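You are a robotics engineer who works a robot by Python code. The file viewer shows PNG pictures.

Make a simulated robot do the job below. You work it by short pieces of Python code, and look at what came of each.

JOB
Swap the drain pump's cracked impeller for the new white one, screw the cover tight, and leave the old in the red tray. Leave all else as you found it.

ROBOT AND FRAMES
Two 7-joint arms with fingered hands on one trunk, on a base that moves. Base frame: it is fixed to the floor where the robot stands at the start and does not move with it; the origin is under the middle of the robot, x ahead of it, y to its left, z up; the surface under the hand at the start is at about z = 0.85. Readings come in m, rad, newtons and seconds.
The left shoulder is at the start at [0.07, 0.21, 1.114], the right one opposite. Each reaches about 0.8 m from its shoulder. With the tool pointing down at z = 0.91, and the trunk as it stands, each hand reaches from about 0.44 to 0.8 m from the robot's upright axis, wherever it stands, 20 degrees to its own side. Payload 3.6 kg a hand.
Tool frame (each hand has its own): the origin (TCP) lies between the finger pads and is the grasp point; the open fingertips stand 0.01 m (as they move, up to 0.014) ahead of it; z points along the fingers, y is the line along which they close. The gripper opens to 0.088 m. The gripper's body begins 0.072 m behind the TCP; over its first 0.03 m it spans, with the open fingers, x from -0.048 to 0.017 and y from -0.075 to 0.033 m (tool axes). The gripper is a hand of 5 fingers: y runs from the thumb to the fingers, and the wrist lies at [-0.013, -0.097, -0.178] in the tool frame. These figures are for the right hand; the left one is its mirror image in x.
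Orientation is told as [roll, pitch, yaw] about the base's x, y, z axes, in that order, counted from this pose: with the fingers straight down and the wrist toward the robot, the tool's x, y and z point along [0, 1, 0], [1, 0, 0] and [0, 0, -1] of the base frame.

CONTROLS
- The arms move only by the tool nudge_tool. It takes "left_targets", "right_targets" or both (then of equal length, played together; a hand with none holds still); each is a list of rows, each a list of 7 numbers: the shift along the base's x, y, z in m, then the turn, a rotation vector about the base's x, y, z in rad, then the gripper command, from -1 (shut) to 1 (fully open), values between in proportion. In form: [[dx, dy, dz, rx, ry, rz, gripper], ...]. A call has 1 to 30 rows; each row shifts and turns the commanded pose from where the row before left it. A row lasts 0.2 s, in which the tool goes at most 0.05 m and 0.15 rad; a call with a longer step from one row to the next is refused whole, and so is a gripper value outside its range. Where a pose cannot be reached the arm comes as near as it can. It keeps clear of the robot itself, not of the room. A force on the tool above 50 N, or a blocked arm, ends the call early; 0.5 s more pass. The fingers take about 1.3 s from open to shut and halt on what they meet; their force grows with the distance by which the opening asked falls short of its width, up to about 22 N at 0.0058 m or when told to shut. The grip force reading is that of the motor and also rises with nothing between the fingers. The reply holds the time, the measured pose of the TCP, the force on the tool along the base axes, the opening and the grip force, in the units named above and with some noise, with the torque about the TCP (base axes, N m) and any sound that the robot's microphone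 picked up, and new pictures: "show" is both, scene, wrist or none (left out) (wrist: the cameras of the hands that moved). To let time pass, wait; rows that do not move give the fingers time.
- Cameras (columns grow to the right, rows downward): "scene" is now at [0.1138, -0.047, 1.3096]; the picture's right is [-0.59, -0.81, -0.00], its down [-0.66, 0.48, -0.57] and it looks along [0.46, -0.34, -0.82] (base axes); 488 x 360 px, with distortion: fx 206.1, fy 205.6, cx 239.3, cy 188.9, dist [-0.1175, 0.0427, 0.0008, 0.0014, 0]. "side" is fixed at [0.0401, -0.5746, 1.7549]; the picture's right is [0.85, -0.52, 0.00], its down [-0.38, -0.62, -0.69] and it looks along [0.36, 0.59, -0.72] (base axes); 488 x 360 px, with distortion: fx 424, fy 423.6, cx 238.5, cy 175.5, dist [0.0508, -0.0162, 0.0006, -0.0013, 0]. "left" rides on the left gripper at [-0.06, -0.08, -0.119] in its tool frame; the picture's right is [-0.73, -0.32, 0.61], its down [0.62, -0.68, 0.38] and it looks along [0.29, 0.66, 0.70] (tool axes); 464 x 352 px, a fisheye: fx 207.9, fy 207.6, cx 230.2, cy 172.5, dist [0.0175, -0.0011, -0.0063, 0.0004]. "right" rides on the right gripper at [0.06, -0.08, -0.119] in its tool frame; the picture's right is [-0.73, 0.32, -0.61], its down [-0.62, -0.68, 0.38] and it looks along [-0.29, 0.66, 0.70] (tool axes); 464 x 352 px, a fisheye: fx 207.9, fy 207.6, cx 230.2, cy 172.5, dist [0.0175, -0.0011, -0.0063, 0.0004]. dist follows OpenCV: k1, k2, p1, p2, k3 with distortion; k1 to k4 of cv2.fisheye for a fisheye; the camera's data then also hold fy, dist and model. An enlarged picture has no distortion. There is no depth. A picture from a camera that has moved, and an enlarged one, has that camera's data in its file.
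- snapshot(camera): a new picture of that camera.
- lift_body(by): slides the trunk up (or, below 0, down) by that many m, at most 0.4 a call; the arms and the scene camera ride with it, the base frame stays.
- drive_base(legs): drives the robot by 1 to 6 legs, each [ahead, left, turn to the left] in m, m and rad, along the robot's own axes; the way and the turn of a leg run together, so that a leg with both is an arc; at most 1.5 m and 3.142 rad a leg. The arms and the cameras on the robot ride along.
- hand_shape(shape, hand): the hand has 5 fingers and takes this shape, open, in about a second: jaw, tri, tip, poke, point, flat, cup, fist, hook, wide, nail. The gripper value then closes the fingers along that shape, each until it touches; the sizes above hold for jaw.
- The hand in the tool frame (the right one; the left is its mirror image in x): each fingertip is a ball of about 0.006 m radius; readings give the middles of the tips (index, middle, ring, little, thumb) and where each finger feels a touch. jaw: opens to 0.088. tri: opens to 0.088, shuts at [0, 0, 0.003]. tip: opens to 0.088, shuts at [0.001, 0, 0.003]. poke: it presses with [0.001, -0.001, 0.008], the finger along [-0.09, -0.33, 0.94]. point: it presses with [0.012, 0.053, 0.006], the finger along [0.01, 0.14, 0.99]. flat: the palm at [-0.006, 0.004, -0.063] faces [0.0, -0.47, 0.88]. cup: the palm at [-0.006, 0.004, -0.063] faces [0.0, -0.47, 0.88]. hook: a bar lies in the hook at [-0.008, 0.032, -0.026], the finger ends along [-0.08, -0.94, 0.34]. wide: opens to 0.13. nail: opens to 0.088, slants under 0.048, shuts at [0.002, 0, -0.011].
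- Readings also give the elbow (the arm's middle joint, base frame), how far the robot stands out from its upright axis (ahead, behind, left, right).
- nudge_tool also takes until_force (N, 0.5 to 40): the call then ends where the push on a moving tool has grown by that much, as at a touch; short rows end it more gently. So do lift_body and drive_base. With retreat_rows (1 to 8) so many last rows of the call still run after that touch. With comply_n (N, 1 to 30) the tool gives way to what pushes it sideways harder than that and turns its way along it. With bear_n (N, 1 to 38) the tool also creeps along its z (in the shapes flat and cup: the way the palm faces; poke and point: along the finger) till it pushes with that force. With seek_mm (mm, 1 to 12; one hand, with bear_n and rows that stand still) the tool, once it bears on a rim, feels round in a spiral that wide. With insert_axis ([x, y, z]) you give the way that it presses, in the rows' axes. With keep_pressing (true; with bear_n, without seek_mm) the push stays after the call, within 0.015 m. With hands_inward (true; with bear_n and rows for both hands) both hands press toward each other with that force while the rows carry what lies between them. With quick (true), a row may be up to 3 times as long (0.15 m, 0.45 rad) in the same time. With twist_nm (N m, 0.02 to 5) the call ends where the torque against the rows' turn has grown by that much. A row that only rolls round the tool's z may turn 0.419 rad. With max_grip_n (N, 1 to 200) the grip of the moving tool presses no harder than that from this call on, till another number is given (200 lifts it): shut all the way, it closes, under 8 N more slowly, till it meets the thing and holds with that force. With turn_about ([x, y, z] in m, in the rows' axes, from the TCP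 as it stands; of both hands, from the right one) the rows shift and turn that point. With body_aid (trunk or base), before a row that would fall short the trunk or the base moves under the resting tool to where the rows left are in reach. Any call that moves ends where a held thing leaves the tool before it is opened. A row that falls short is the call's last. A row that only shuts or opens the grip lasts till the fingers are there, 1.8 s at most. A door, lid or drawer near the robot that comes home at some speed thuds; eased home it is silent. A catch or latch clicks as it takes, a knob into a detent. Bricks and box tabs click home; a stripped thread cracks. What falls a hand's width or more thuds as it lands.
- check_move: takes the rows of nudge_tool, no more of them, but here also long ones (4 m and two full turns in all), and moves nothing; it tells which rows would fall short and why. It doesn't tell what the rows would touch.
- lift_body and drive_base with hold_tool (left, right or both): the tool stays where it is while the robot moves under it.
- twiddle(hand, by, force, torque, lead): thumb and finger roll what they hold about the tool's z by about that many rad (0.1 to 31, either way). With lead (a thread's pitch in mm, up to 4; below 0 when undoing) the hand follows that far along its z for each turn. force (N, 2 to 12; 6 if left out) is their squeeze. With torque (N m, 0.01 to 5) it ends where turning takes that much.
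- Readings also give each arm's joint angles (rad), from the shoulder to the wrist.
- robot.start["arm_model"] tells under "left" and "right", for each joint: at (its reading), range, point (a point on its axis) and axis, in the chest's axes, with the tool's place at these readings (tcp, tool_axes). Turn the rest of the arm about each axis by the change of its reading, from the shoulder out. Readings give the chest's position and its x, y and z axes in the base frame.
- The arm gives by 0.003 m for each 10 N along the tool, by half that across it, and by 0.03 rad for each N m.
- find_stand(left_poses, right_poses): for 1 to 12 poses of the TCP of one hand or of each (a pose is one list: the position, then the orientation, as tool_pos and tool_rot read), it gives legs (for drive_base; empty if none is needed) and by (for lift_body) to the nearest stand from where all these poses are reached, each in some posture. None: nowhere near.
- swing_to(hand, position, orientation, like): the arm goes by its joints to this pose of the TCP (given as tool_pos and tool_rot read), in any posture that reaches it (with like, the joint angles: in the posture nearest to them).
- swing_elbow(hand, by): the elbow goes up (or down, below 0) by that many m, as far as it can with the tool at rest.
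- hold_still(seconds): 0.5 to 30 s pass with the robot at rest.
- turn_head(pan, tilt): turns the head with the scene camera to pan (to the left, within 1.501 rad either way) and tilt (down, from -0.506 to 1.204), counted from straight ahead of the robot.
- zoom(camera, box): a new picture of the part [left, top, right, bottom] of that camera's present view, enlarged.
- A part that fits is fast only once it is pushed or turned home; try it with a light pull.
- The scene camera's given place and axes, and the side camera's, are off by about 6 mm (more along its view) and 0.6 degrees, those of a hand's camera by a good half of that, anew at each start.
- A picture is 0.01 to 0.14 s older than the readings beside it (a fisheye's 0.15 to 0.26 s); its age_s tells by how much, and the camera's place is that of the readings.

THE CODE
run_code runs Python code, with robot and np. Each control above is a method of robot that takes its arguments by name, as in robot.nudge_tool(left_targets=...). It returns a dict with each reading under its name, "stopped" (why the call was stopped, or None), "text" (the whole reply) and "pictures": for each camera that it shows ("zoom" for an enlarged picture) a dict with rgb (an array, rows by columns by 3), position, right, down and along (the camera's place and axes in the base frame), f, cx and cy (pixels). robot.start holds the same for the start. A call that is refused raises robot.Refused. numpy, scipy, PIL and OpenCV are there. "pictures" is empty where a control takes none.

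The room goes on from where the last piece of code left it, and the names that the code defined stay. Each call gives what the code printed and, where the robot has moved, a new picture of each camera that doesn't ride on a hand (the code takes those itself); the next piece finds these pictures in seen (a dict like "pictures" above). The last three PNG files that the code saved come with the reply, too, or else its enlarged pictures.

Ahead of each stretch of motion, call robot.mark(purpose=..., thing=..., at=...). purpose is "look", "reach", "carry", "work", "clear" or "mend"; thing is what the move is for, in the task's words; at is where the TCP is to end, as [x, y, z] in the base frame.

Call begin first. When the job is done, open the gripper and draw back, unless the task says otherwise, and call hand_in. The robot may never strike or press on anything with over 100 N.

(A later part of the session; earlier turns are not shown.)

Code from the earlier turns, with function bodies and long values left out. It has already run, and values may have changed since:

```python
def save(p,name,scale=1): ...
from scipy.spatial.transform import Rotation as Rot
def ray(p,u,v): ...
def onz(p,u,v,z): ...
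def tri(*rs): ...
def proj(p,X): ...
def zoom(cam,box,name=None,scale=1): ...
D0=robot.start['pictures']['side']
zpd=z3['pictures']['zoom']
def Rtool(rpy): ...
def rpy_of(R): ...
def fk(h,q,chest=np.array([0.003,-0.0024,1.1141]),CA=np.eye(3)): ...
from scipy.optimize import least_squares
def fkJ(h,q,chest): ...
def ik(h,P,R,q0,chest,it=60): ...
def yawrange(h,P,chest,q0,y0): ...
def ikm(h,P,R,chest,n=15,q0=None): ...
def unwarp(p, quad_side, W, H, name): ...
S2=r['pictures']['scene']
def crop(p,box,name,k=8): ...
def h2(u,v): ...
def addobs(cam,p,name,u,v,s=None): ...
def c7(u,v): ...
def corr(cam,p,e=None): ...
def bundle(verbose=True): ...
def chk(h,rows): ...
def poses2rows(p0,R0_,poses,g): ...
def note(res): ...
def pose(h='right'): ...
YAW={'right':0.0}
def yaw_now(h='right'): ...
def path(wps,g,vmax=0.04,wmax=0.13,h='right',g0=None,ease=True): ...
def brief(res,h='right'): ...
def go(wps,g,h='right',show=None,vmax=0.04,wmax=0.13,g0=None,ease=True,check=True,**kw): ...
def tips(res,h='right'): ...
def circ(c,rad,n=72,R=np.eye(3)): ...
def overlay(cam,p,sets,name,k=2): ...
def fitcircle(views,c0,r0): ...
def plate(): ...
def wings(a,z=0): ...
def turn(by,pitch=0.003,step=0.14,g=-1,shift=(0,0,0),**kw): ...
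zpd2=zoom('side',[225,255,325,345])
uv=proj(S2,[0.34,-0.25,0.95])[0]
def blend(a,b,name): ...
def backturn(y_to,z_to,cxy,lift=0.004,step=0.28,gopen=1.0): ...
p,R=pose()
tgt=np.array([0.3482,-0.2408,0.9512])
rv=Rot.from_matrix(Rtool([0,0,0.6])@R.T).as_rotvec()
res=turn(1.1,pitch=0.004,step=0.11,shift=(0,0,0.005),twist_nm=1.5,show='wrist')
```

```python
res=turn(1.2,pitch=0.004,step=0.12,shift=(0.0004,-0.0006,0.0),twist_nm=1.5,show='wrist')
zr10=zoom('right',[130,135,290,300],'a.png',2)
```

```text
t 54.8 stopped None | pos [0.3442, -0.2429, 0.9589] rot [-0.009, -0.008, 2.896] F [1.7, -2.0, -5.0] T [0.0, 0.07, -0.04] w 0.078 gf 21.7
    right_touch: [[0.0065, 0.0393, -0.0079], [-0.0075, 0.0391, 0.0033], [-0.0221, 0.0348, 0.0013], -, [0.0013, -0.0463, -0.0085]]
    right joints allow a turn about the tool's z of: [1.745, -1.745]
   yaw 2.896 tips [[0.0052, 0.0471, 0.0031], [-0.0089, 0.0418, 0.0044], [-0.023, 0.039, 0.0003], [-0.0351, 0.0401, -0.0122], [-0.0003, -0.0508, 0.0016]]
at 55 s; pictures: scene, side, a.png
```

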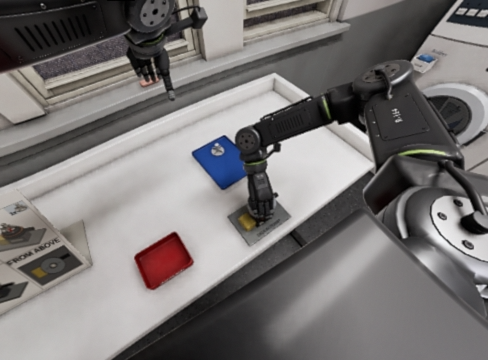

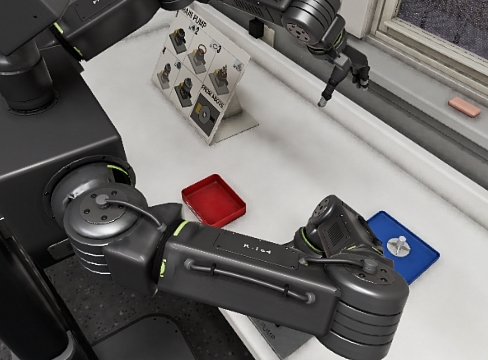

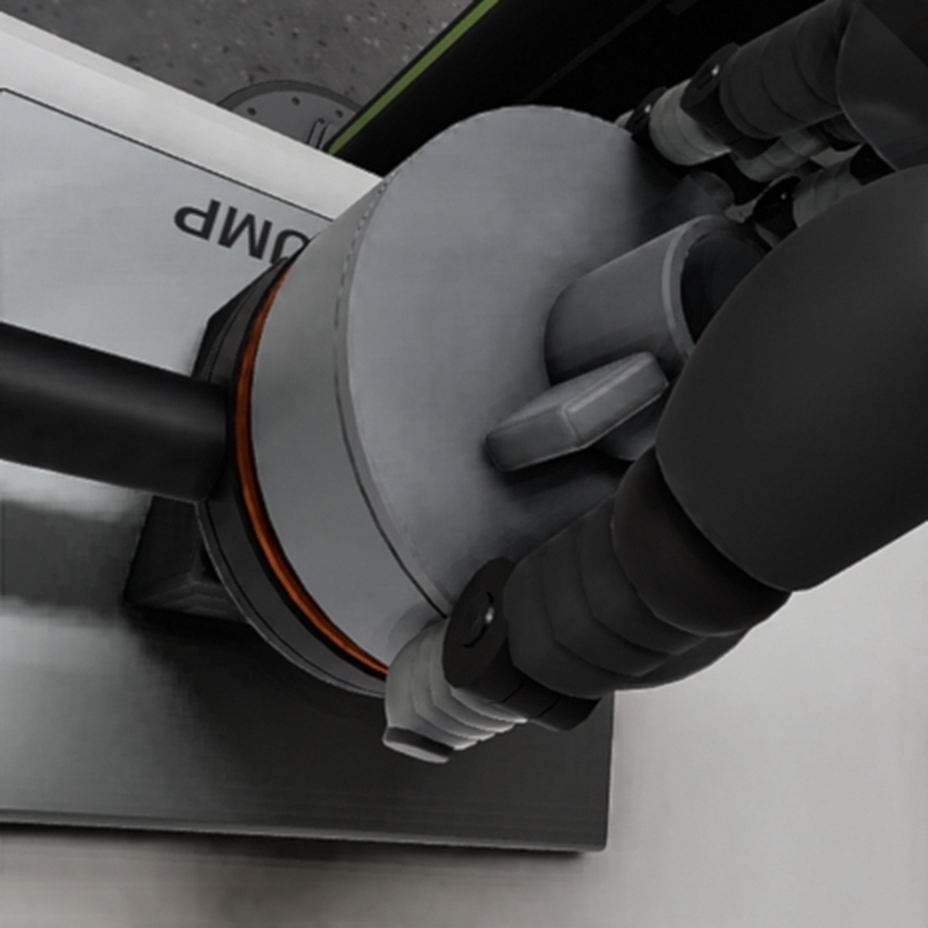

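```python
res=turn(1.66,pitch=0.004,step=0.13,shift=(0.0004,0.0,-0.0003),twist_nm=1.5,show='wrist')
zr11=zoom('right',[130,135,290,300],'a.png',2)
```

```text
t 58.0 stopped None | pos [0.3489, -0.2442, 0.9597] rot [-0.004, -0.006, -1.724] F [3.5, 0.8, -1.3] T [-0.17, 0.0, -0.07] w 0.0855 gf 22.0
    right_touch: [[0.006, 0.0396, -0.0074], [-0.0075, 0.0411, 0.0044], [-0.0219, 0.0355, 0.0002], -, [0.0012, -0.0443, -0.0076]]
    right joints allow a turn about the tool's z of: [3.316, -0.175]
   yaw 4.559185307179586 tips [[0.0052, 0.0471, 0.0031], [-0.0094, 0.0436, 0.0037], [-0.0232, 0.0401, -0.0001], [-0.0351, 0.0401, -0.0122], [0.0016, -0.0495, 0.0024]]
at 58 s; pictures: scene, side, a.png
```

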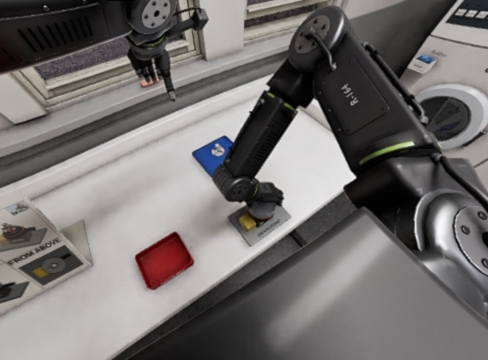

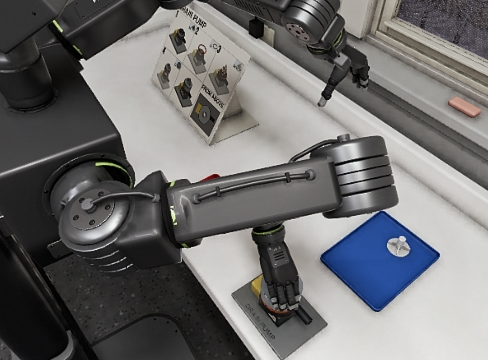

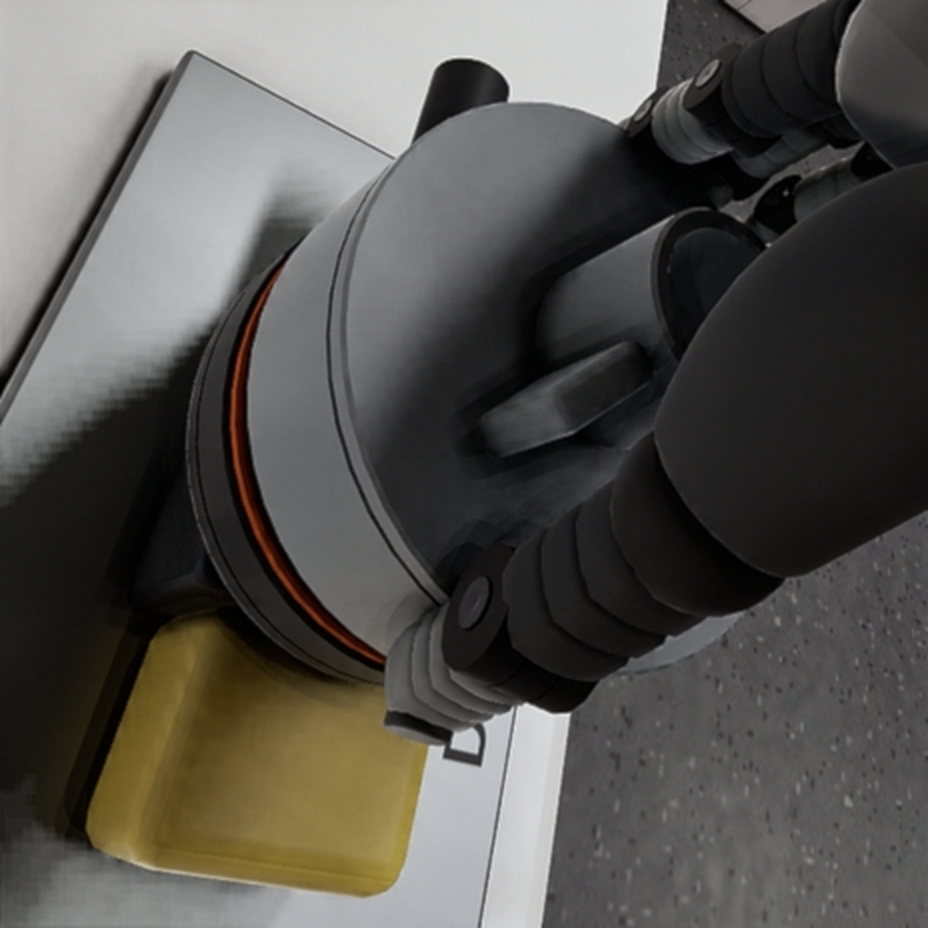

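```python
print(chk('right',[[0,0,0.01,0,0,0,-1]]*5))
res=note(robot.nudge_tool(right_targets=[[0.0002,0,0.001,0,0,0,-1]]*4,until_force=4,show='wrist')); brief(res); print(res['right_fingertips'])
zr12=zoom('right',[130,135,290,300],'a.png',2)
```

```text
every row is in reach
t 59.2 stopped stopped in row 4 (right hand): the force on the tool changed by as much as was asked; the commanded pose now lies on the row's line, as far along as the tool got | pos [0.3491, -0.2442, 0.9599] rot [-0.004, -0.006, -1.724] F [2.8, 1.7, -2.7] T [-0.07, -0.01, -0.03] w 0.0793 gf 21.8
    right_touch: [[0.0055, 0.0398, -0.0069], [-0.0081, 0.0417, 0.0026], [-0.0218, 0.0358, -0.0004], -, [0.001, -0.0442, -0.0063]]
    right joints allow a turn about the tool's z of: [3.316, -0.175]
    stopped in row 4 (right hand): the force on the tool changed by as much as was asked; the commanded pose now lies on the row's line, as far along as the tool got
[[0.0052, 0.0471, 0.0031], [-0.0094, 0.0436, 0.0037], [-0.0232, 0.0401, -0.0001], [-0.0351, 0.0401, -0.0122], [-0.0003, -0.0491, 0.0019]]
at 59 s; pictures: scene, side, a.png
```

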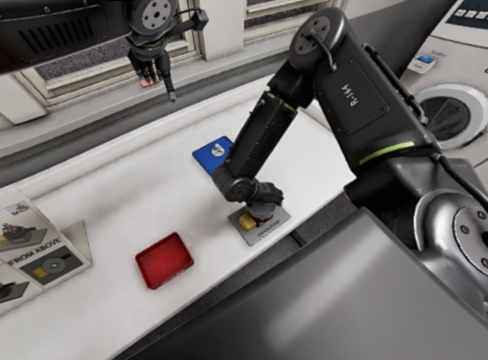

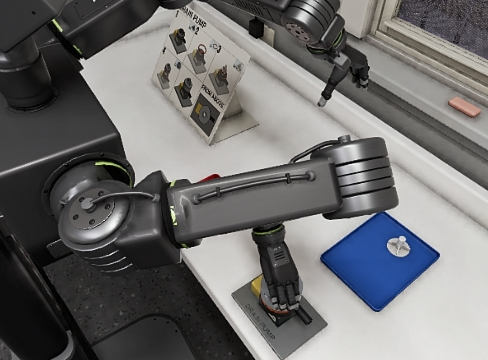

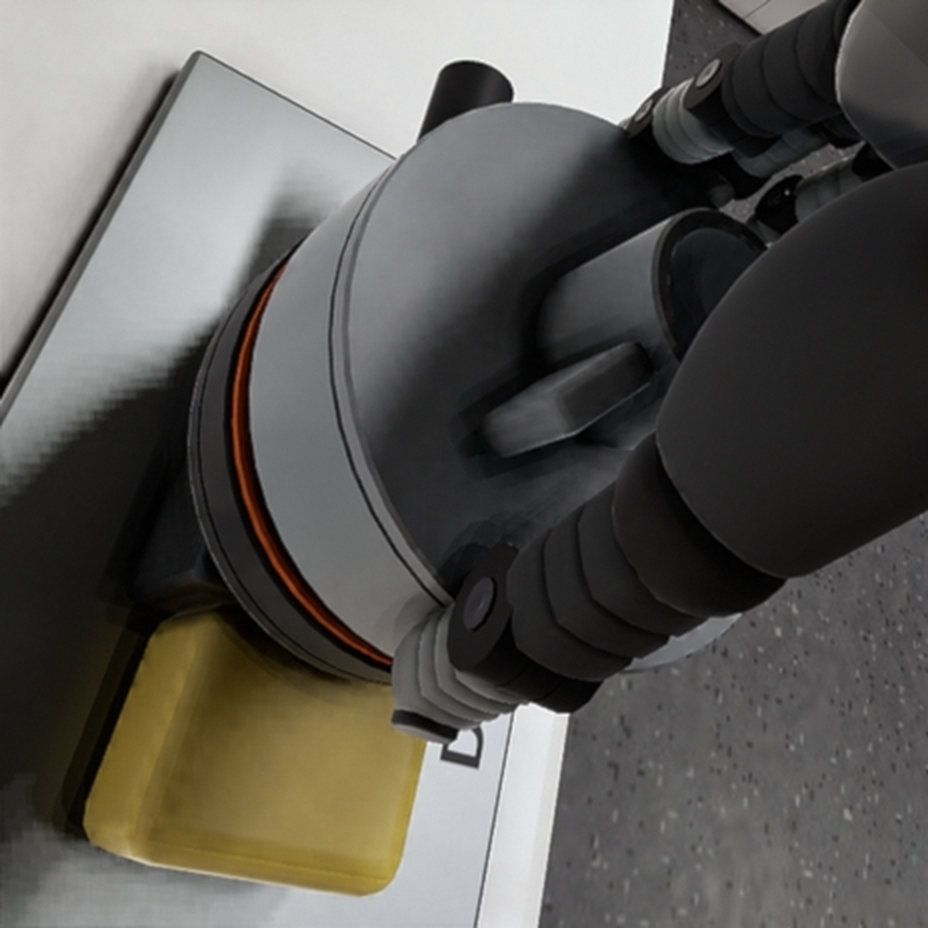

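```python
zpd3=zoom('side',[225,255,325,345])
im=np.hstack([np.asarray(p['rgb'])[130:300,160:380] for p in (zpd,zpd2,zpd3)]); save({'rgb':im},'b.png',2.2)
res=backturn(0.6,0.9525,np.array([0.3478,-0.2408]))
p,R=pose(); tgt=np.array([0.3482,-0.2408,0.9515]); rv=Rot.from_matrix(Rtool([0,0,0.6])@R.T).as_rotvec()
res=note(robot.nudge_tool(right_targets=[[*map(float,tgt-p),float(rv[0]),float(rv[1]),0,0.85],[0,0,0,0,0,0,-1],[0,0,0,0,0,0,-1],[0,0,0,0,0,0,-1]])); brief(res); print(res['right_fingertips'])
res=turn(1.0,pitch=0.004,step=0.1,shift=(0,0,0.005),twist_nm=1.5,show='wrist')
zr13=zoom('right',[130,135,290,300],'a.png',2)
```

```text
t 64.8 stopped None | pos [0.3459, -0.2409, 0.9545] rot [0.001, 0.001, 0.597] F [-0.7, 0.4, 0.3] T [0.0, -0.01, 0.01] w 0.1297 gf 0.0
    right joints allow a turn about the tool's z of: [0.873, -0.175]
t 67.8 stopped None | pos [0.3485, -0.2418, 0.9541] rot [0.0, 0.007, 0.601] F [1.0, 0.2, 8.4] T [-0.01, 0.13, 0.02] w 0.08 gf 11.0
    left_mean force: [-0.13, 0.07, -0.13]
    right_mean force: [0.07, -0.12, 5.97]
    right_touch: [[0.006, 0.0398, -0.0143], [-0.0093, 0.0403, 0.0046], -, -, [0.0004, -0.0437, -0.0121]]
    right joints allow a turn about the tool's z of: [0.873, -0.175]
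[[0.0066, 0.0512, 0.0008], [-0.0105, 0.0444, 0.0041], [-0.0235, 0.0425, 0.0002], [-0.0374, 0.0481, -0.0157], [-0.0012, -0.0509, 0.0013]]
t 70.4 stopped None | pos [0.3479, -0.2394, 0.9572] rot [0.002, 0.0, 1.603] F [0.2, -2.6, -0.4] T [-0.05, -0.01, 0.0] w 0.0859 gf 5.1
    right_touch: [[0.0051, 0.0402, -0.0121], [-0.0066, 0.0409, 0.0028], -, -, [0.0003, -0.0436, -0.0122]]
    right joints allow a turn about the tool's z of: [0.349, -3.142]
   yaw 1.603 tips [[0.0046, 0.0508, 0.0019], [-0.008, 0.0449, 0.0036], [-0.0235, 0.0425, 0.0002], [-0.0372, 0.0491, -0.0168], [0.0004, -0.053, 0.0005]]
at 70 s; pictures: scene, side, b.png, a.png
```

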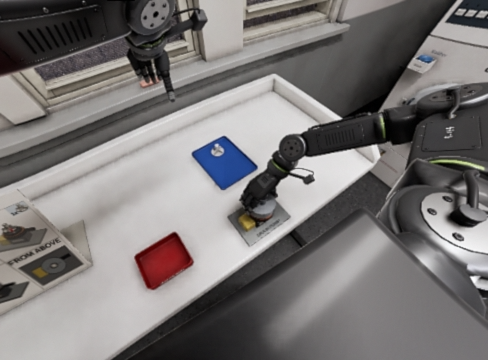

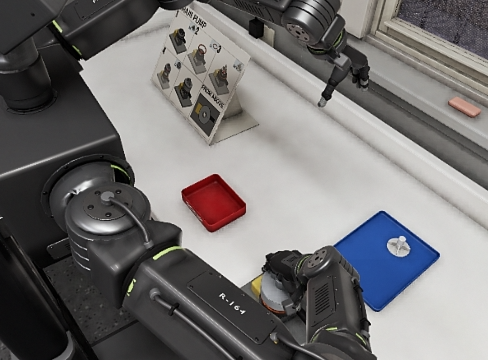

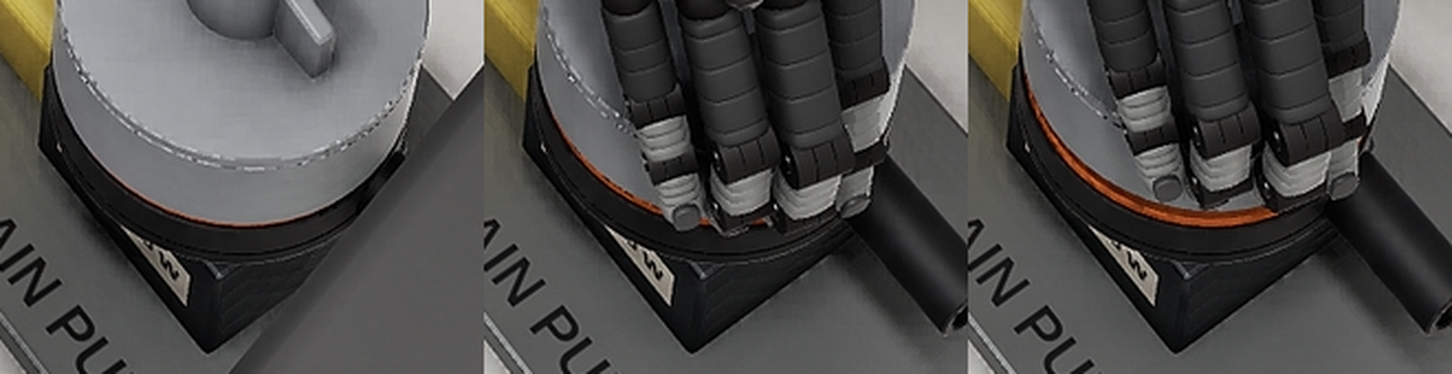

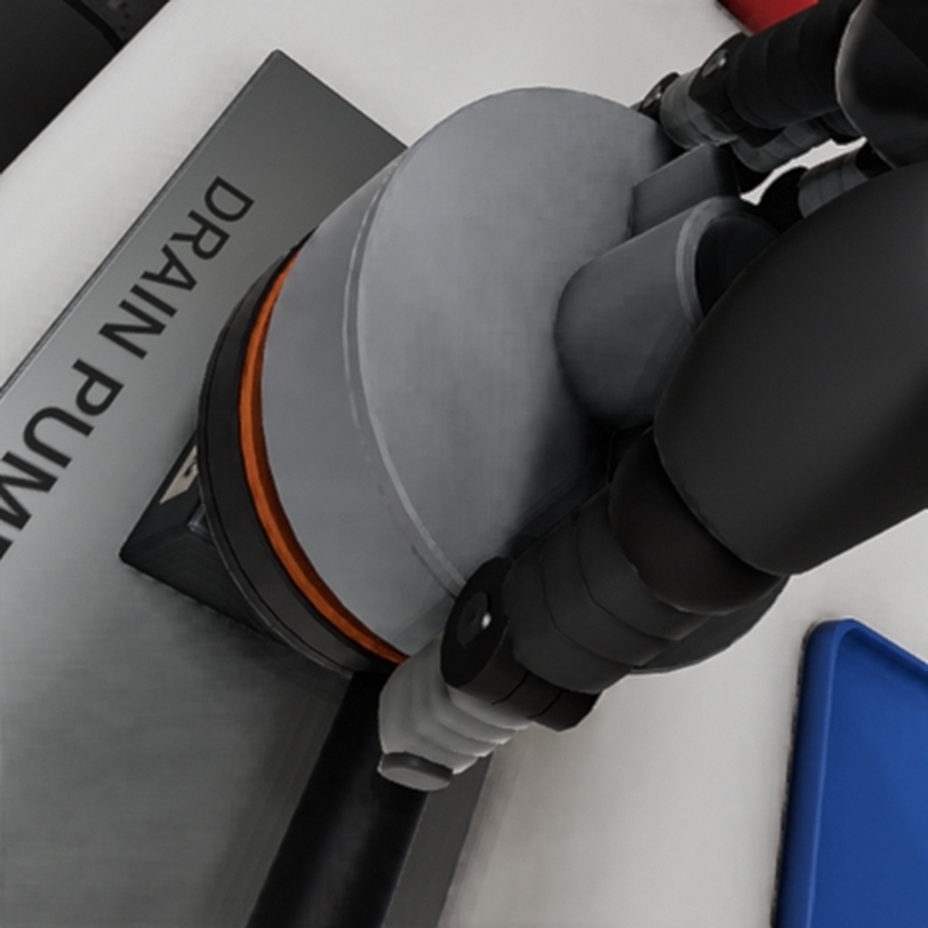

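```python
FREE=dict(pos=pose()[0],yaw=YAW['right'])
robot.mark(purpose='carry',thing='drain pump cover',at=[0.53,-0.31,0.875])
res=note(robot.nudge_tool(right_targets=[[0,-0.0003,0.003,0,0,0,-1]]*2+[[0,0,0.005,0,0,0,-1]]*8,until_force=4,show='wrist')); brief(res); print(res['right_fingertips'])
zr14=zoom('right',[90,135,290,310],'a.png',2)
zs14=zoom('scene',[uv[0]-42,uv[1]-41,uv[0]+42,uv[1]+21],'b.png',2)
```

```text
t 73.0 stopped None | pos [0.3466, -0.2414, 1.0017] rot [0.002, -0.002, 1.601] F [0.3, 0.6, -1.6] T [-0.05, -0.01, 0.02] w 0.0807 gf 21.4
    right_touch: [[0.005, 0.0407, -0.0094], [-0.0079, 0.041, 0.0039], -, -, [0.0002, -0.043, -0.0099]]
    right joints allow a turn about the tool's z of: [1.222, -2.967]
[[0.0045, 0.0489, 0.0031], [-0.0098, 0.0436, 0.0035], [-0.0235, 0.0425, 0.0002], [-0.0372, 0.0491, -0.0168], [0.0002, -0.0496, 0.0003]]
at 73 s; pictures: scene, side, a.png, b.png
```

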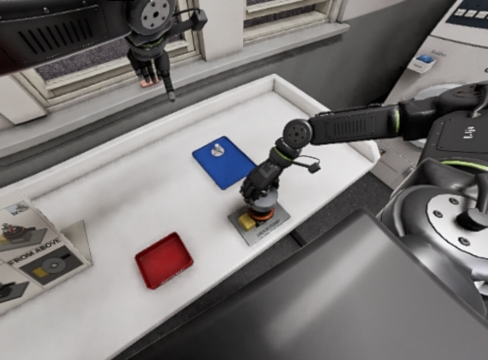

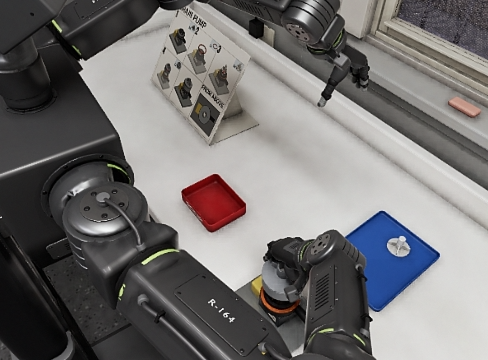

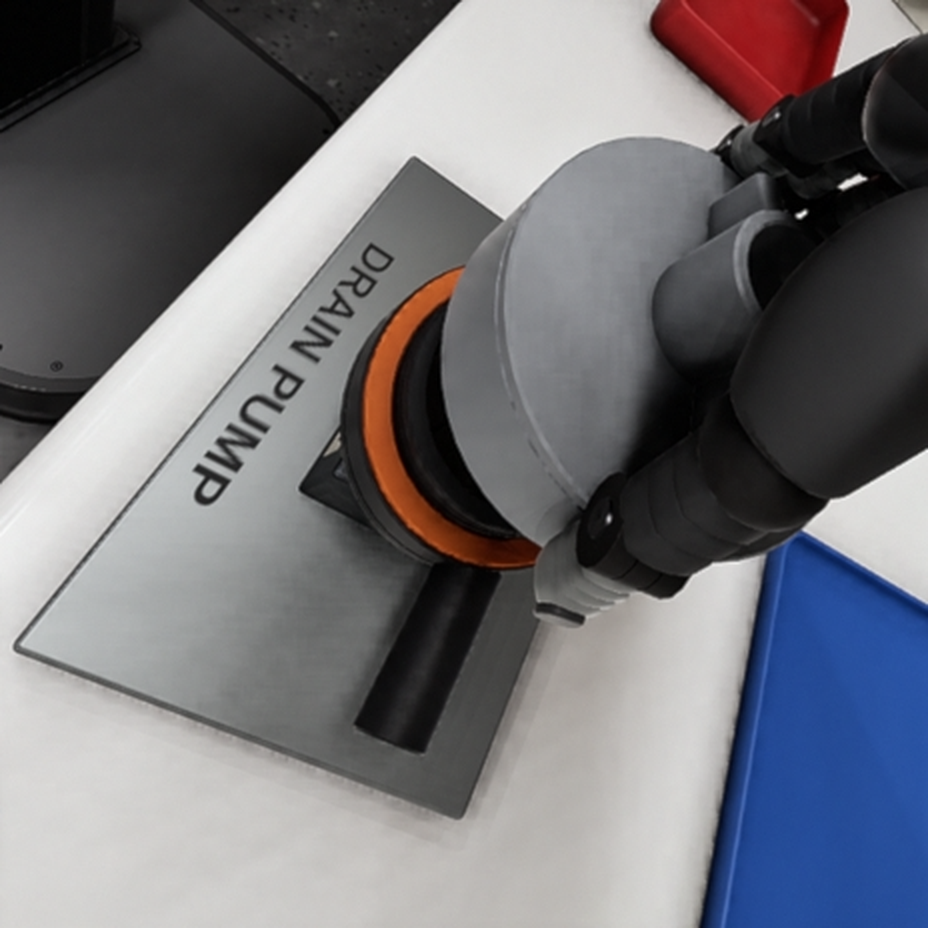

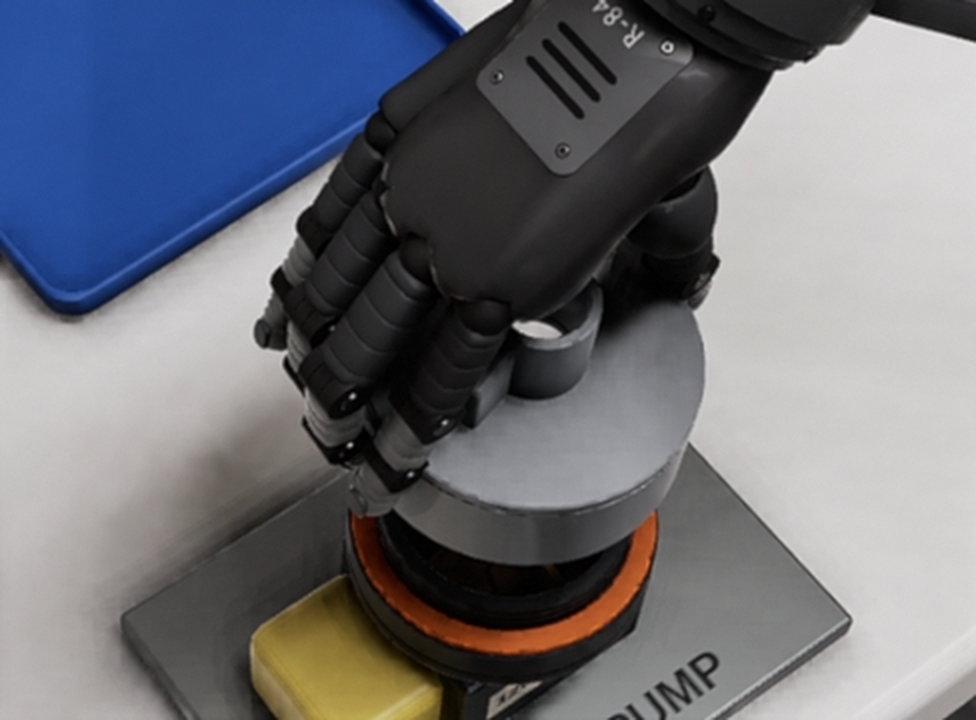

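```python
def to_tool(P,res,h='right'): return (np.atleast_2d(P)-np.array(res[h+'_tool_pos']))@Rtool(res[h+'_tool_rot'])
def fit_cover(p,top,bot,res,rad=0.043,H=0.030,z0=-0.010):
    q=corr('right',p); Rt=Rtool(res['right_tool_rot']); pt=np.array(res['right_tool_pos'])
    def f(x):
        c=pt+Rt@x[:3]; n=Rt@Rot.from_rotvec([x[3],x[4],0]).as_matrix()[:,2]; out=[]
        for pts,d in ((top,0),(bot,H)):
            for u,v in pts:
                o,dr=ray(q,*h2(u,v)); cc=c+n*d; P=o+dr*((cc-o)@n)/(dr@n); out.append(np.linalg.norm(P-cc)-rad)
        return np.r_[out,(x[2]-z0)*0.3]
    s=least_squares(f,[0,-0.002,z0,0,0]); return s.x,np.abs(s.fun).max()
print(fit_cover(zr14,[(640,137),(570,160),(520,215),(497,300),(510,390),(560,485),(710,155)],[(443,340),(447,420),(480,490),(525,540)],res,z0=-0.0096))
S2c=corr('scene',S2); D0c=corr('side',D0)
for a,b in (((223,137),(383,211)),((257,166),(439,256)),((222,189),(378,311)),((192,153),(321,259))):
    print(onz(S2c,*a,0.858),onz(D0c,*b,0.858))
for a in ((218,175),(245,207),(211,227),(182,193)): print('red',onz(D0c,*a,0.885))
```

```text
(array([-0.    , -0.0012, -0.0127, -0.0149, -0.0383]), np.float64(0.000919650970301508))
[ 0.7577 -0.3178  0.858 ] [ 0.7471 -0.1578  0.858 ]
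[ 0.5379 -0.3568  0.858 ] [ 0.7611 -0.3301  0.858 ]
[ 0.5124 -0.1845  0.858 ] [ 0.5332 -0.358   0.858 ]
[ 0.7407 -0.1589  0.858 ] [ 0.5108 -0.189   0.858 ]
red [0.4244 0.1662 0.885 ]
red [0.4275 0.0276 0.885 ]
red [0.32   0.0173 0.885 ]
red [0.3081 0.1583 0.885 ]
at 73 s; pictures: none, as the robot has not moved
```

```python
robot.mark(purpose='carry',thing='drain pump cover',at=[0.588,-0.29,0.872])
res=go([[0.36,-0.243,1.022,1.55],[0.46,-0.262,1.02,1.2],[0.565,-0.285,0.95,0.75],[0.588,-0.29,0.888,0.65]],-1,vmax=0.035)
if res and not res['stopped']:
    res=note(robot.nudge_tool(right_targets=[[0,0,-0.003,0,0,0,-1]]*9,until_force=3,show='wrist')); brief(res)
    save(res['pictures']['right'],'a.png',2)
zs15=zoom('scene',[uv[0]-22,uv[1]-16,uv[0]+26,uv[1]+20],'b.png',2)
zd15=zoom('side',[240,260,320,320],'c.png',2)
```

```text
t 76.3 stopped None | pos [0.5881, -0.2908, 0.8888] rot [0.001, 0.003, 0.652] F [-0.6, 0.0, -0.7] T [-0.02, -0.02, 0.0] w 0.0812 gf 21.8
    right_touch: [[0.0054, 0.0406, -0.0101], [-0.008, 0.0409, 0.0043], -, -, [0.0009, -0.0431, -0.0089]]
    right joints allow a turn about the tool's z of: [0.0, -0.698]
t 78.2 stopped stopped in row 7 (right hand): the force on the tool changed by as much as was asked; the commanded pose now lies on the row's line, as far along as the tool got | pos [0.5893, -0.2904, 0.8766] rot [0.001, 0.005, 0.652] F [0.4, 0.9, 0.0] T [-0.03, 0.01, -0.05] w 0.0811 gf 21.9
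    right_touch: [[0.0051, 0.0406, -0.0101], [-0.0075, 0.0414, 0.0043], -, -, [0.0009, -0.0436, -0.0085]]
    right joints allow a turn about the tool's z of: [0.0, -0.698]
    stopped in row 7 (right hand): the force on the tool changed by as much as was asked; the commanded pose now lies on the row's line, as far along as the tool got
at 78 s; pictures: scene, side, a.png, b.png, c.png
```

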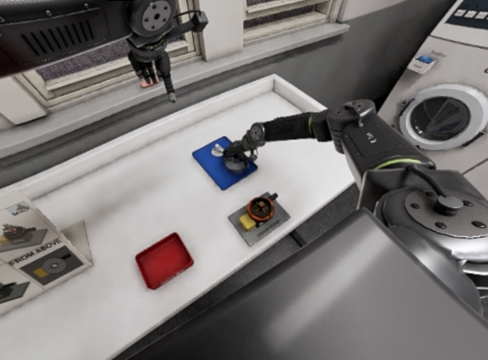

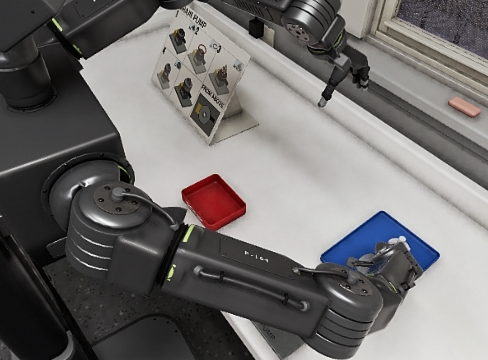

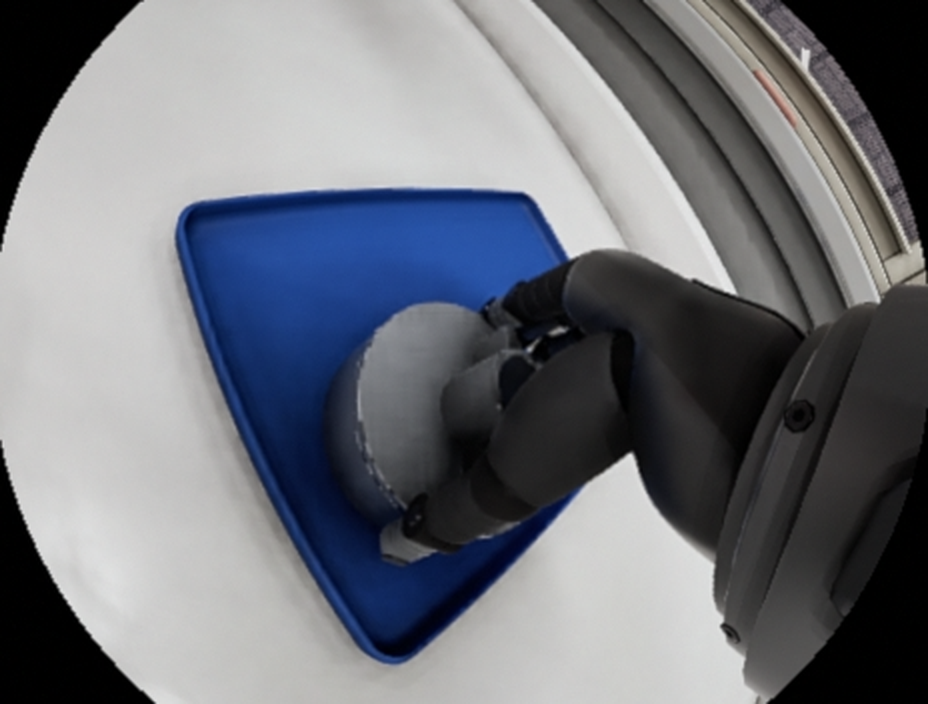

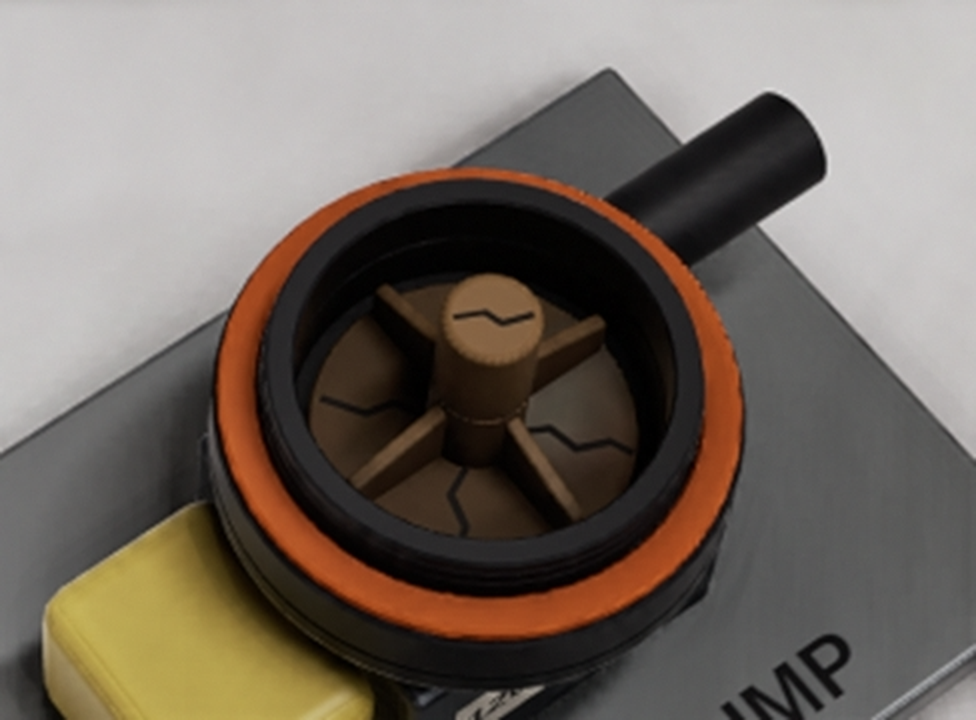

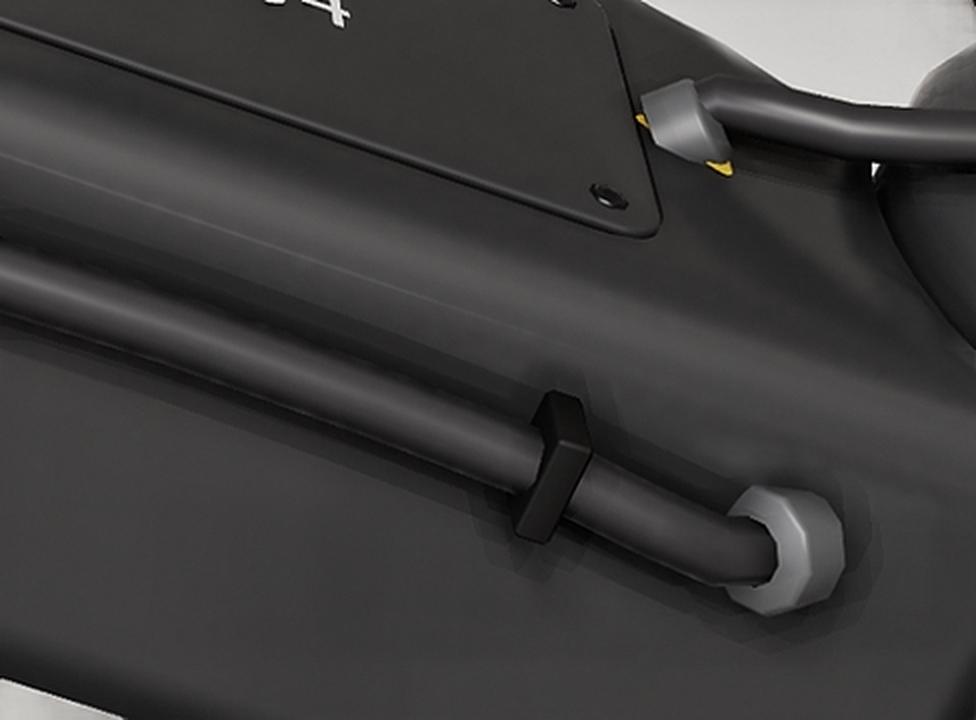

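```python
COVER=dict(pos=pose()[0],yaw=yaw_now())
q=corr('scene',zs15)
def fitz(q,pts,z):
    P=np.array([onz(q,*h2(*a),z)[:2] for a in pts])
    s=least_squares(lambda c: np.linalg.norm(P-c[:2],axis=1)-c[2],np.r_[P.mean(0),0.02]); return s.x
sets={'stem top':[(445,318),(495,274),(545,318),(495,364),(460,287),(530,350)],
'neck out':[(262,370),(330,230),(485,178),(640,235),(705,370),(640,510),(485,565),(330,510)],
'neck in':[(293,370),(350,250),(485,203),(620,250),(675,370),(620,490),(485,538),(350,490)],
'seal out':[(215,390),(300,230),(480,167),(660,230),(745,410),(670,575),(490,638),(300,575)],
'disc':[(310,420),(360,322),(440,284),(590,325),(637,430),(615,490)]}
for k,v in sets.items():
    zs_=np.arange(0.90,0.975,0.001); F_=np.array([fitz(q,v,z) for z in zs_]); i=np.argmin(np.linalg.norm(F_[:,:2]-[0.3466,-0.2417],axis=1)); print(k,round(zs_[i],3),F_[i])
# new impeller
zn=zoom('scene',[195,130,243,166],'a.png',2)
```

```text
stem top 0.955 [ 0.3467 -0.2419  0.0077]
neck out 0.94 [ 0.3468 -0.2412  0.0346]
neck in 0.94 [ 0.3466 -0.2413  0.0299]
seal out 0.93 [ 0.3465 -0.2415  0.0422]
disc 0.921 [ 0.3468 -0.2412  0.0258]
at 78 s; pictures: a.png
```

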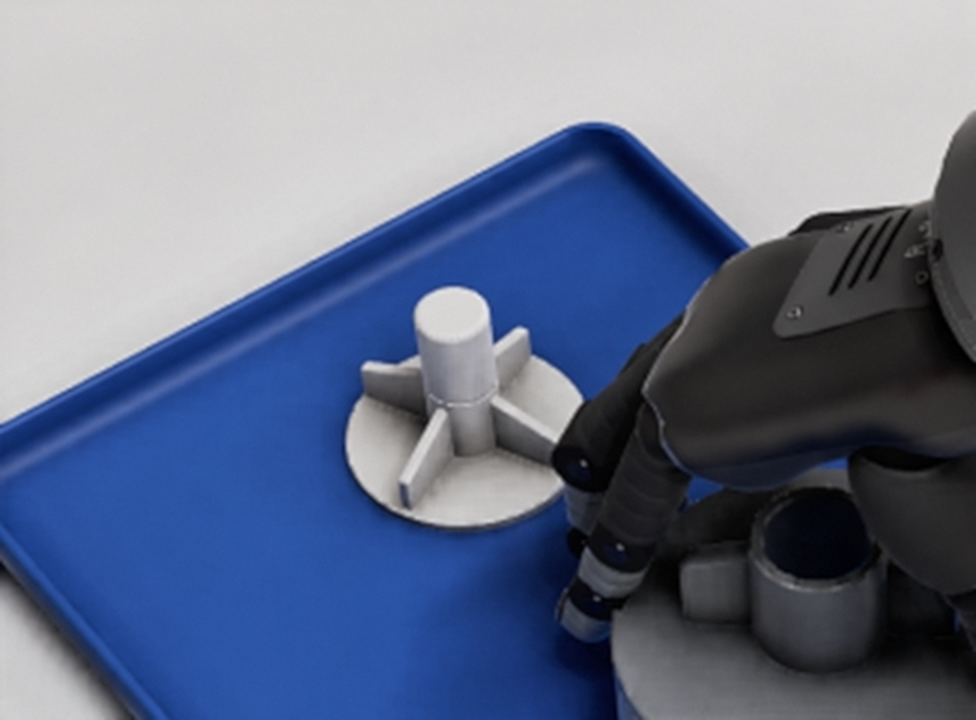

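```python
robot.mark(purpose='clear',thing='drain pump cover',at=[0.58,-0.288,0.95])
res=note(robot.nudge_tool(right_targets=[[0,0,0,0,0,0,0.9]])); brief(res)
robot.mark(purpose='reach',thing='cracked impeller',at=[0.347,-0.242,0.949])
res=go([[0.588,-0.29,0.93,0.65],[0.54,-0.28,0.985,0.8],[0.42,-0.255,1.02,1.15],[0.36,-0.245,1.01,1.3]],0.9,vmax=0.04)
res=note(robot.hand_shape(shape='tri',hand='right')); brief(res); print(res['right_fingertips'])
res=go([[0.347,-0.242,0.98,1.3]],-0.1,g0=1,vmax=0.012,show='wrist'); print(res['right_fingertips'])
zr16=zoom('right',[130,135,290,300],'a.png',2); RES16=res
zs16=zoom('scene',[195,130,255,185],'b.png',2)
```

```text
t 79.7 stopped None | pos [0.589, -0.2906, 0.8763] rot [0.001, 0.003, 0.652] F [-0.1, -0.3, 0.1] T [-0.03, 0.02, -0.03] w 0.1236 gf 0.0
    left_mean force: [0.07, -0.22, -0.09]
    right_mean force: [-0.18, 0.03, 0.1]
    right joints allow a turn about the tool's z of: [0.0, -0.698]
t 82.9 stopped None | pos [0.36, -0.2442, 1.0098] rot [-0.002, -0.004, 1.298] F [-0.4, 0.3, 0.7] T [-0.01, 0.0, 0.0] w 0.1236 gf 0.0
    right joints allow a turn about the tool's z of: [1.047, -3.142]
t 83.8 stopped None | pos [0.3598, -0.2443, 1.0097] rot [-0.002, -0.004, 1.298] F [-0.3, 0.7, -0.5] T [-0.01, 0.02, -0.02] w 0.0826 gf 0.0
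[[0.0076, 0.0503, 0.0019], [-0.0074, 0.0508, 0.003], [-0.0212, -0.0068, -0.0423], [-0.0312, -0.0076, -0.0453], [0.0, -0.051, 0.0003]]
t 86.2 stopped None | pos [0.3483, -0.2405, 0.9791] rot [0.003, 0.003, 1.297] F [-0.6, 1.0, 0.0] T [0.0, 0.02, 0.01] w 0.0388 gf 0.1
    right joints allow a turn about the tool's z of: [0.175, -3.316]
[[0.0079, 0.0263, 0.0045], [-0.0071, 0.0255, 0.0027], [-0.021, -0.0061, -0.0464], [-0.03, -0.0069, -0.051], [-0.0006, -0.0262, 0.0028]]
at 86 s; pictures: scene, side, a.png, b.png
```

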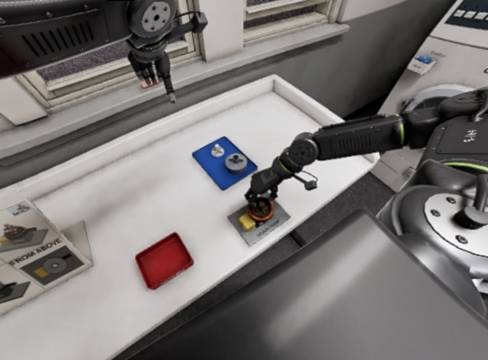

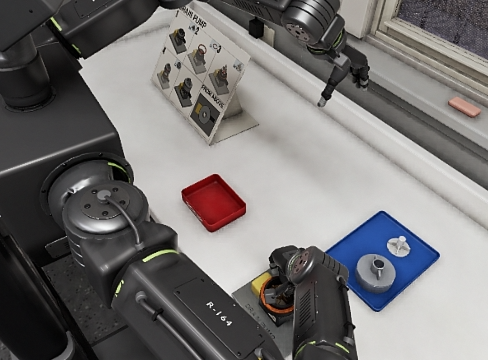

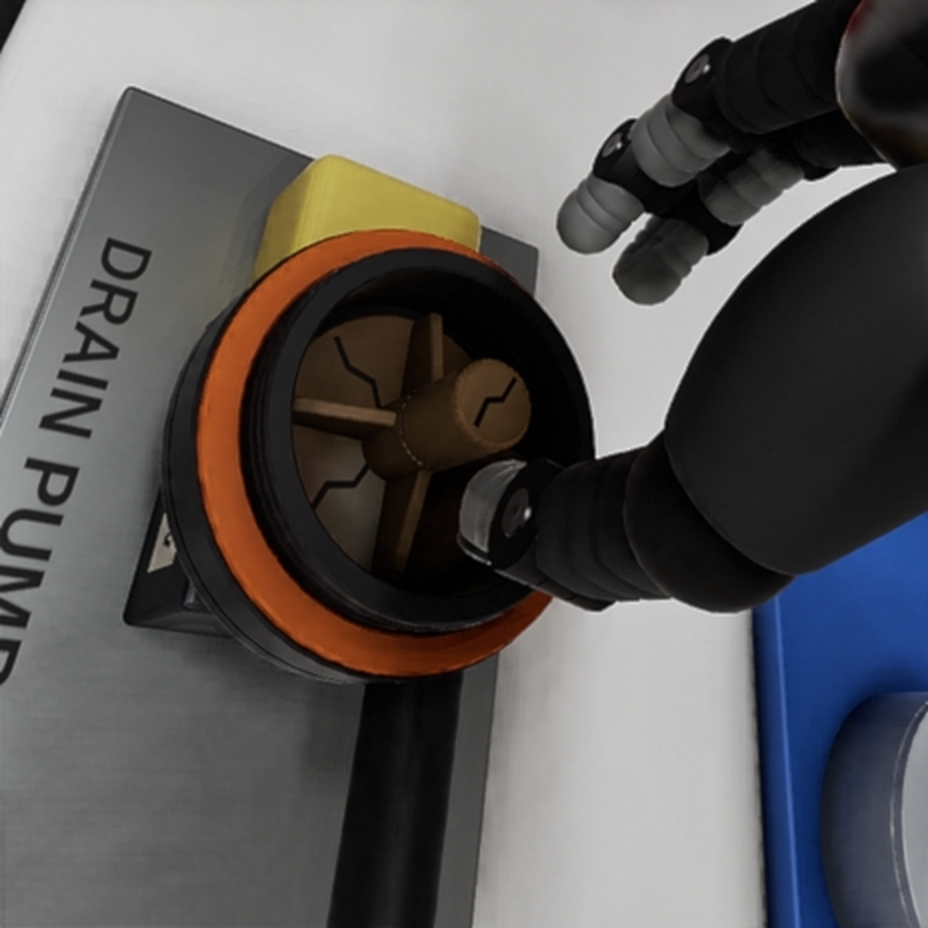

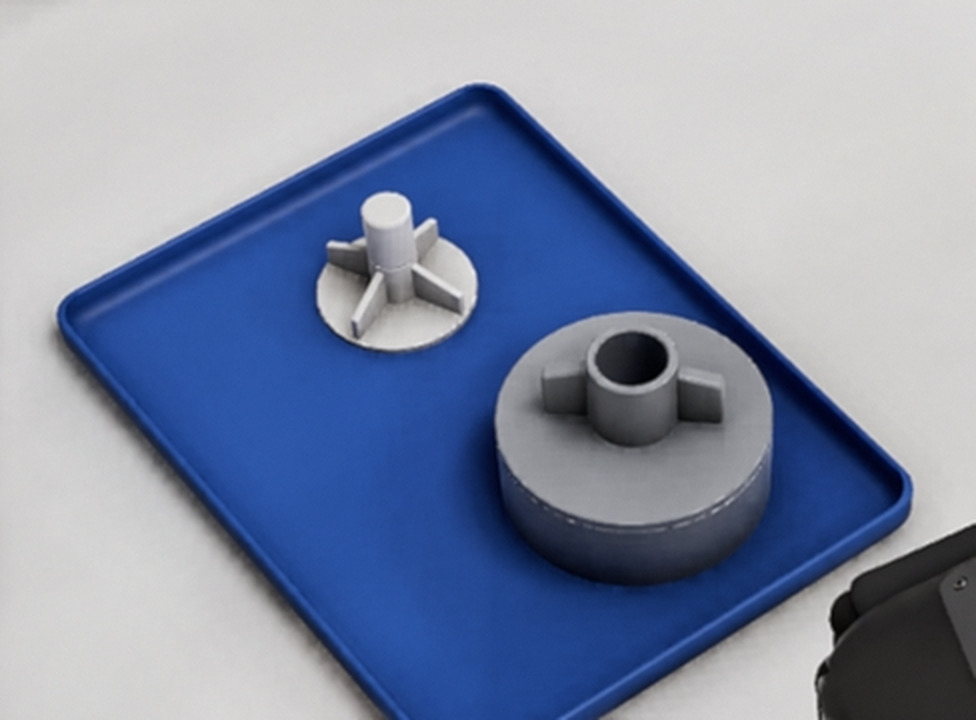

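```python
q=corr('right',zr16)
sets16={'stem top':([(455,403),(468,368),(490,358),(520,372),(531,405),(518,438),(495,449),(466,433)],0.9555),
'neck in':([(291,410),(320,322),(415,276),(520,330),(450,592),(370,575),(310,497)],0.940),
'neck out':([(268,410),(305,300),(420,248),(540,310),(594,450),(500,612),(420,620),(310,545)],0.940),
'seal out':([(197,440),(240,305),(380,229),(470,247),(530,630),(400,676),(270,615),(215,520)],0.930)}
for k,(v,z) in sets16.items(): print(k,fitz(q,v,z),fitz(q,v,z+0.002))
def vane_angle(q,a,b,z):
    d=onz(q,*h2(*a),z)-onz(q,*h2(*b),z); return np.degrees(np.arctan2(d[1],d[0]))
qs=corr('scene',zs15)
print('old vanes',vane_angle(qs,(600,320),(357,482),0.929),vane_angle(qs,(383,288),(573,508),0.929))
qn=corr('scene',zs16)
print('new vanes',vane_angle(qn,(433,220),(355,320),0.866),vane_angle(qn,(329,243),(461,296),0.866))
print('new top',onz(qn,*h2(387,210),0.893),'disc',fitz(qn,[(317,290),(340,250),(460,252),(478,285),(440,338),(395,347),(345,333)],0.8585))
print('cover',fitz(qn,[(497,410),(540,338),(635,311),(740,347),(773,420),(735,497),(635,525),(530,487)],0.887), 'wings',vane_angle(qn,(724,383),(543,369),0.905))
```

```text
stem top [ 0.3501 -0.24    0.0081] [ 0.349  -0.2408  0.008 ]
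neck in [ 0.3479 -0.2415  0.029 ] [ 0.347  -0.2422  0.0286]
neck out [ 0.3497 -0.2403  0.0348] [ 0.3487 -0.2411  0.0343]
seal out [ 0.3502 -0.2403  0.0431] [ 0.3493 -0.241   0.0426]
old vanes -84.91892388227728 5.0397792474828265
new vanes -57.98322483646347 31.41558323200349
new top [ 0.6962 -0.2593  0.893 ] disc [ 0.6949 -0.2585  0.0264]
cover [ 0.585  -0.2876  0.0429] wings -126.74410265619147
at 86 s; pictures: none, as the robot has not moved
```

```python
robot.mark(purpose='reach',thing='cracked impeller',at=[0.3488,-0.2409,0.950])
res=go([[0.3487,-0.2409,0.950,1.3]],-0.3,g0=-0.1,vmax=0.012); print(res['right_fingertips'])
if np.linalg.norm(res['right_force'])<2.5:
    res=note(robot.nudge_tool(right_targets=[[0,0,0,0,0,0,-1]]*2)); brief(res); print(res['right_fingertips'])
    zr17=zoom('right',[150,135,290,275],'a.png',2); RES17=res
```

```text
t 87.5 stopped None | pos [0.348, -0.2416, 0.9519] rot [-0.006, 0.006, 1.304] F [-0.2, 0.3, 0.1] T [-0.02, 0.03, 0.01] w 0.0286 gf 0.0
    right joints allow a turn about the tool's z of: [0.175, -3.491]
[[0.0064, 0.0203, 0.0049], [-0.0069, 0.0205, 0.0025], [-0.0208, -0.0055, -0.0466], [-0.0313, -0.0071, -0.0516], [0.0002, -0.0208, 0.0022]]
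t 89.1 stopped None | pos [0.3461, -0.2415, 0.9507] rot [-0.006, 0.006, 1.304] F [-0.5, 0.5, 0.4] T [0.04, -0.01, -0.05] w 0.0064 gf 16.4
    left_mean force: [-0.17, -0.14, -0.09]
    right_mean force: [-0.24, 0.07, 0.18]
    right_touch: [[0.0048, 0.0049, 0.0041], [-0.0061, 0.0061, 0.0042], -, -, [-0.0008, -0.008, 0.0025]]
    right joints allow a turn about the tool's z of: [0.175, -3.491]
[[0.0071, 0.0076, 0.004], [-0.0084, 0.009, 0.0029], [-0.0215, -0.0067, -0.0503], [-0.0301, -0.0055, -0.0549], [0.0, -0.0113, 0.0018]]
at 89 s; pictures: scene, side, a.png
```

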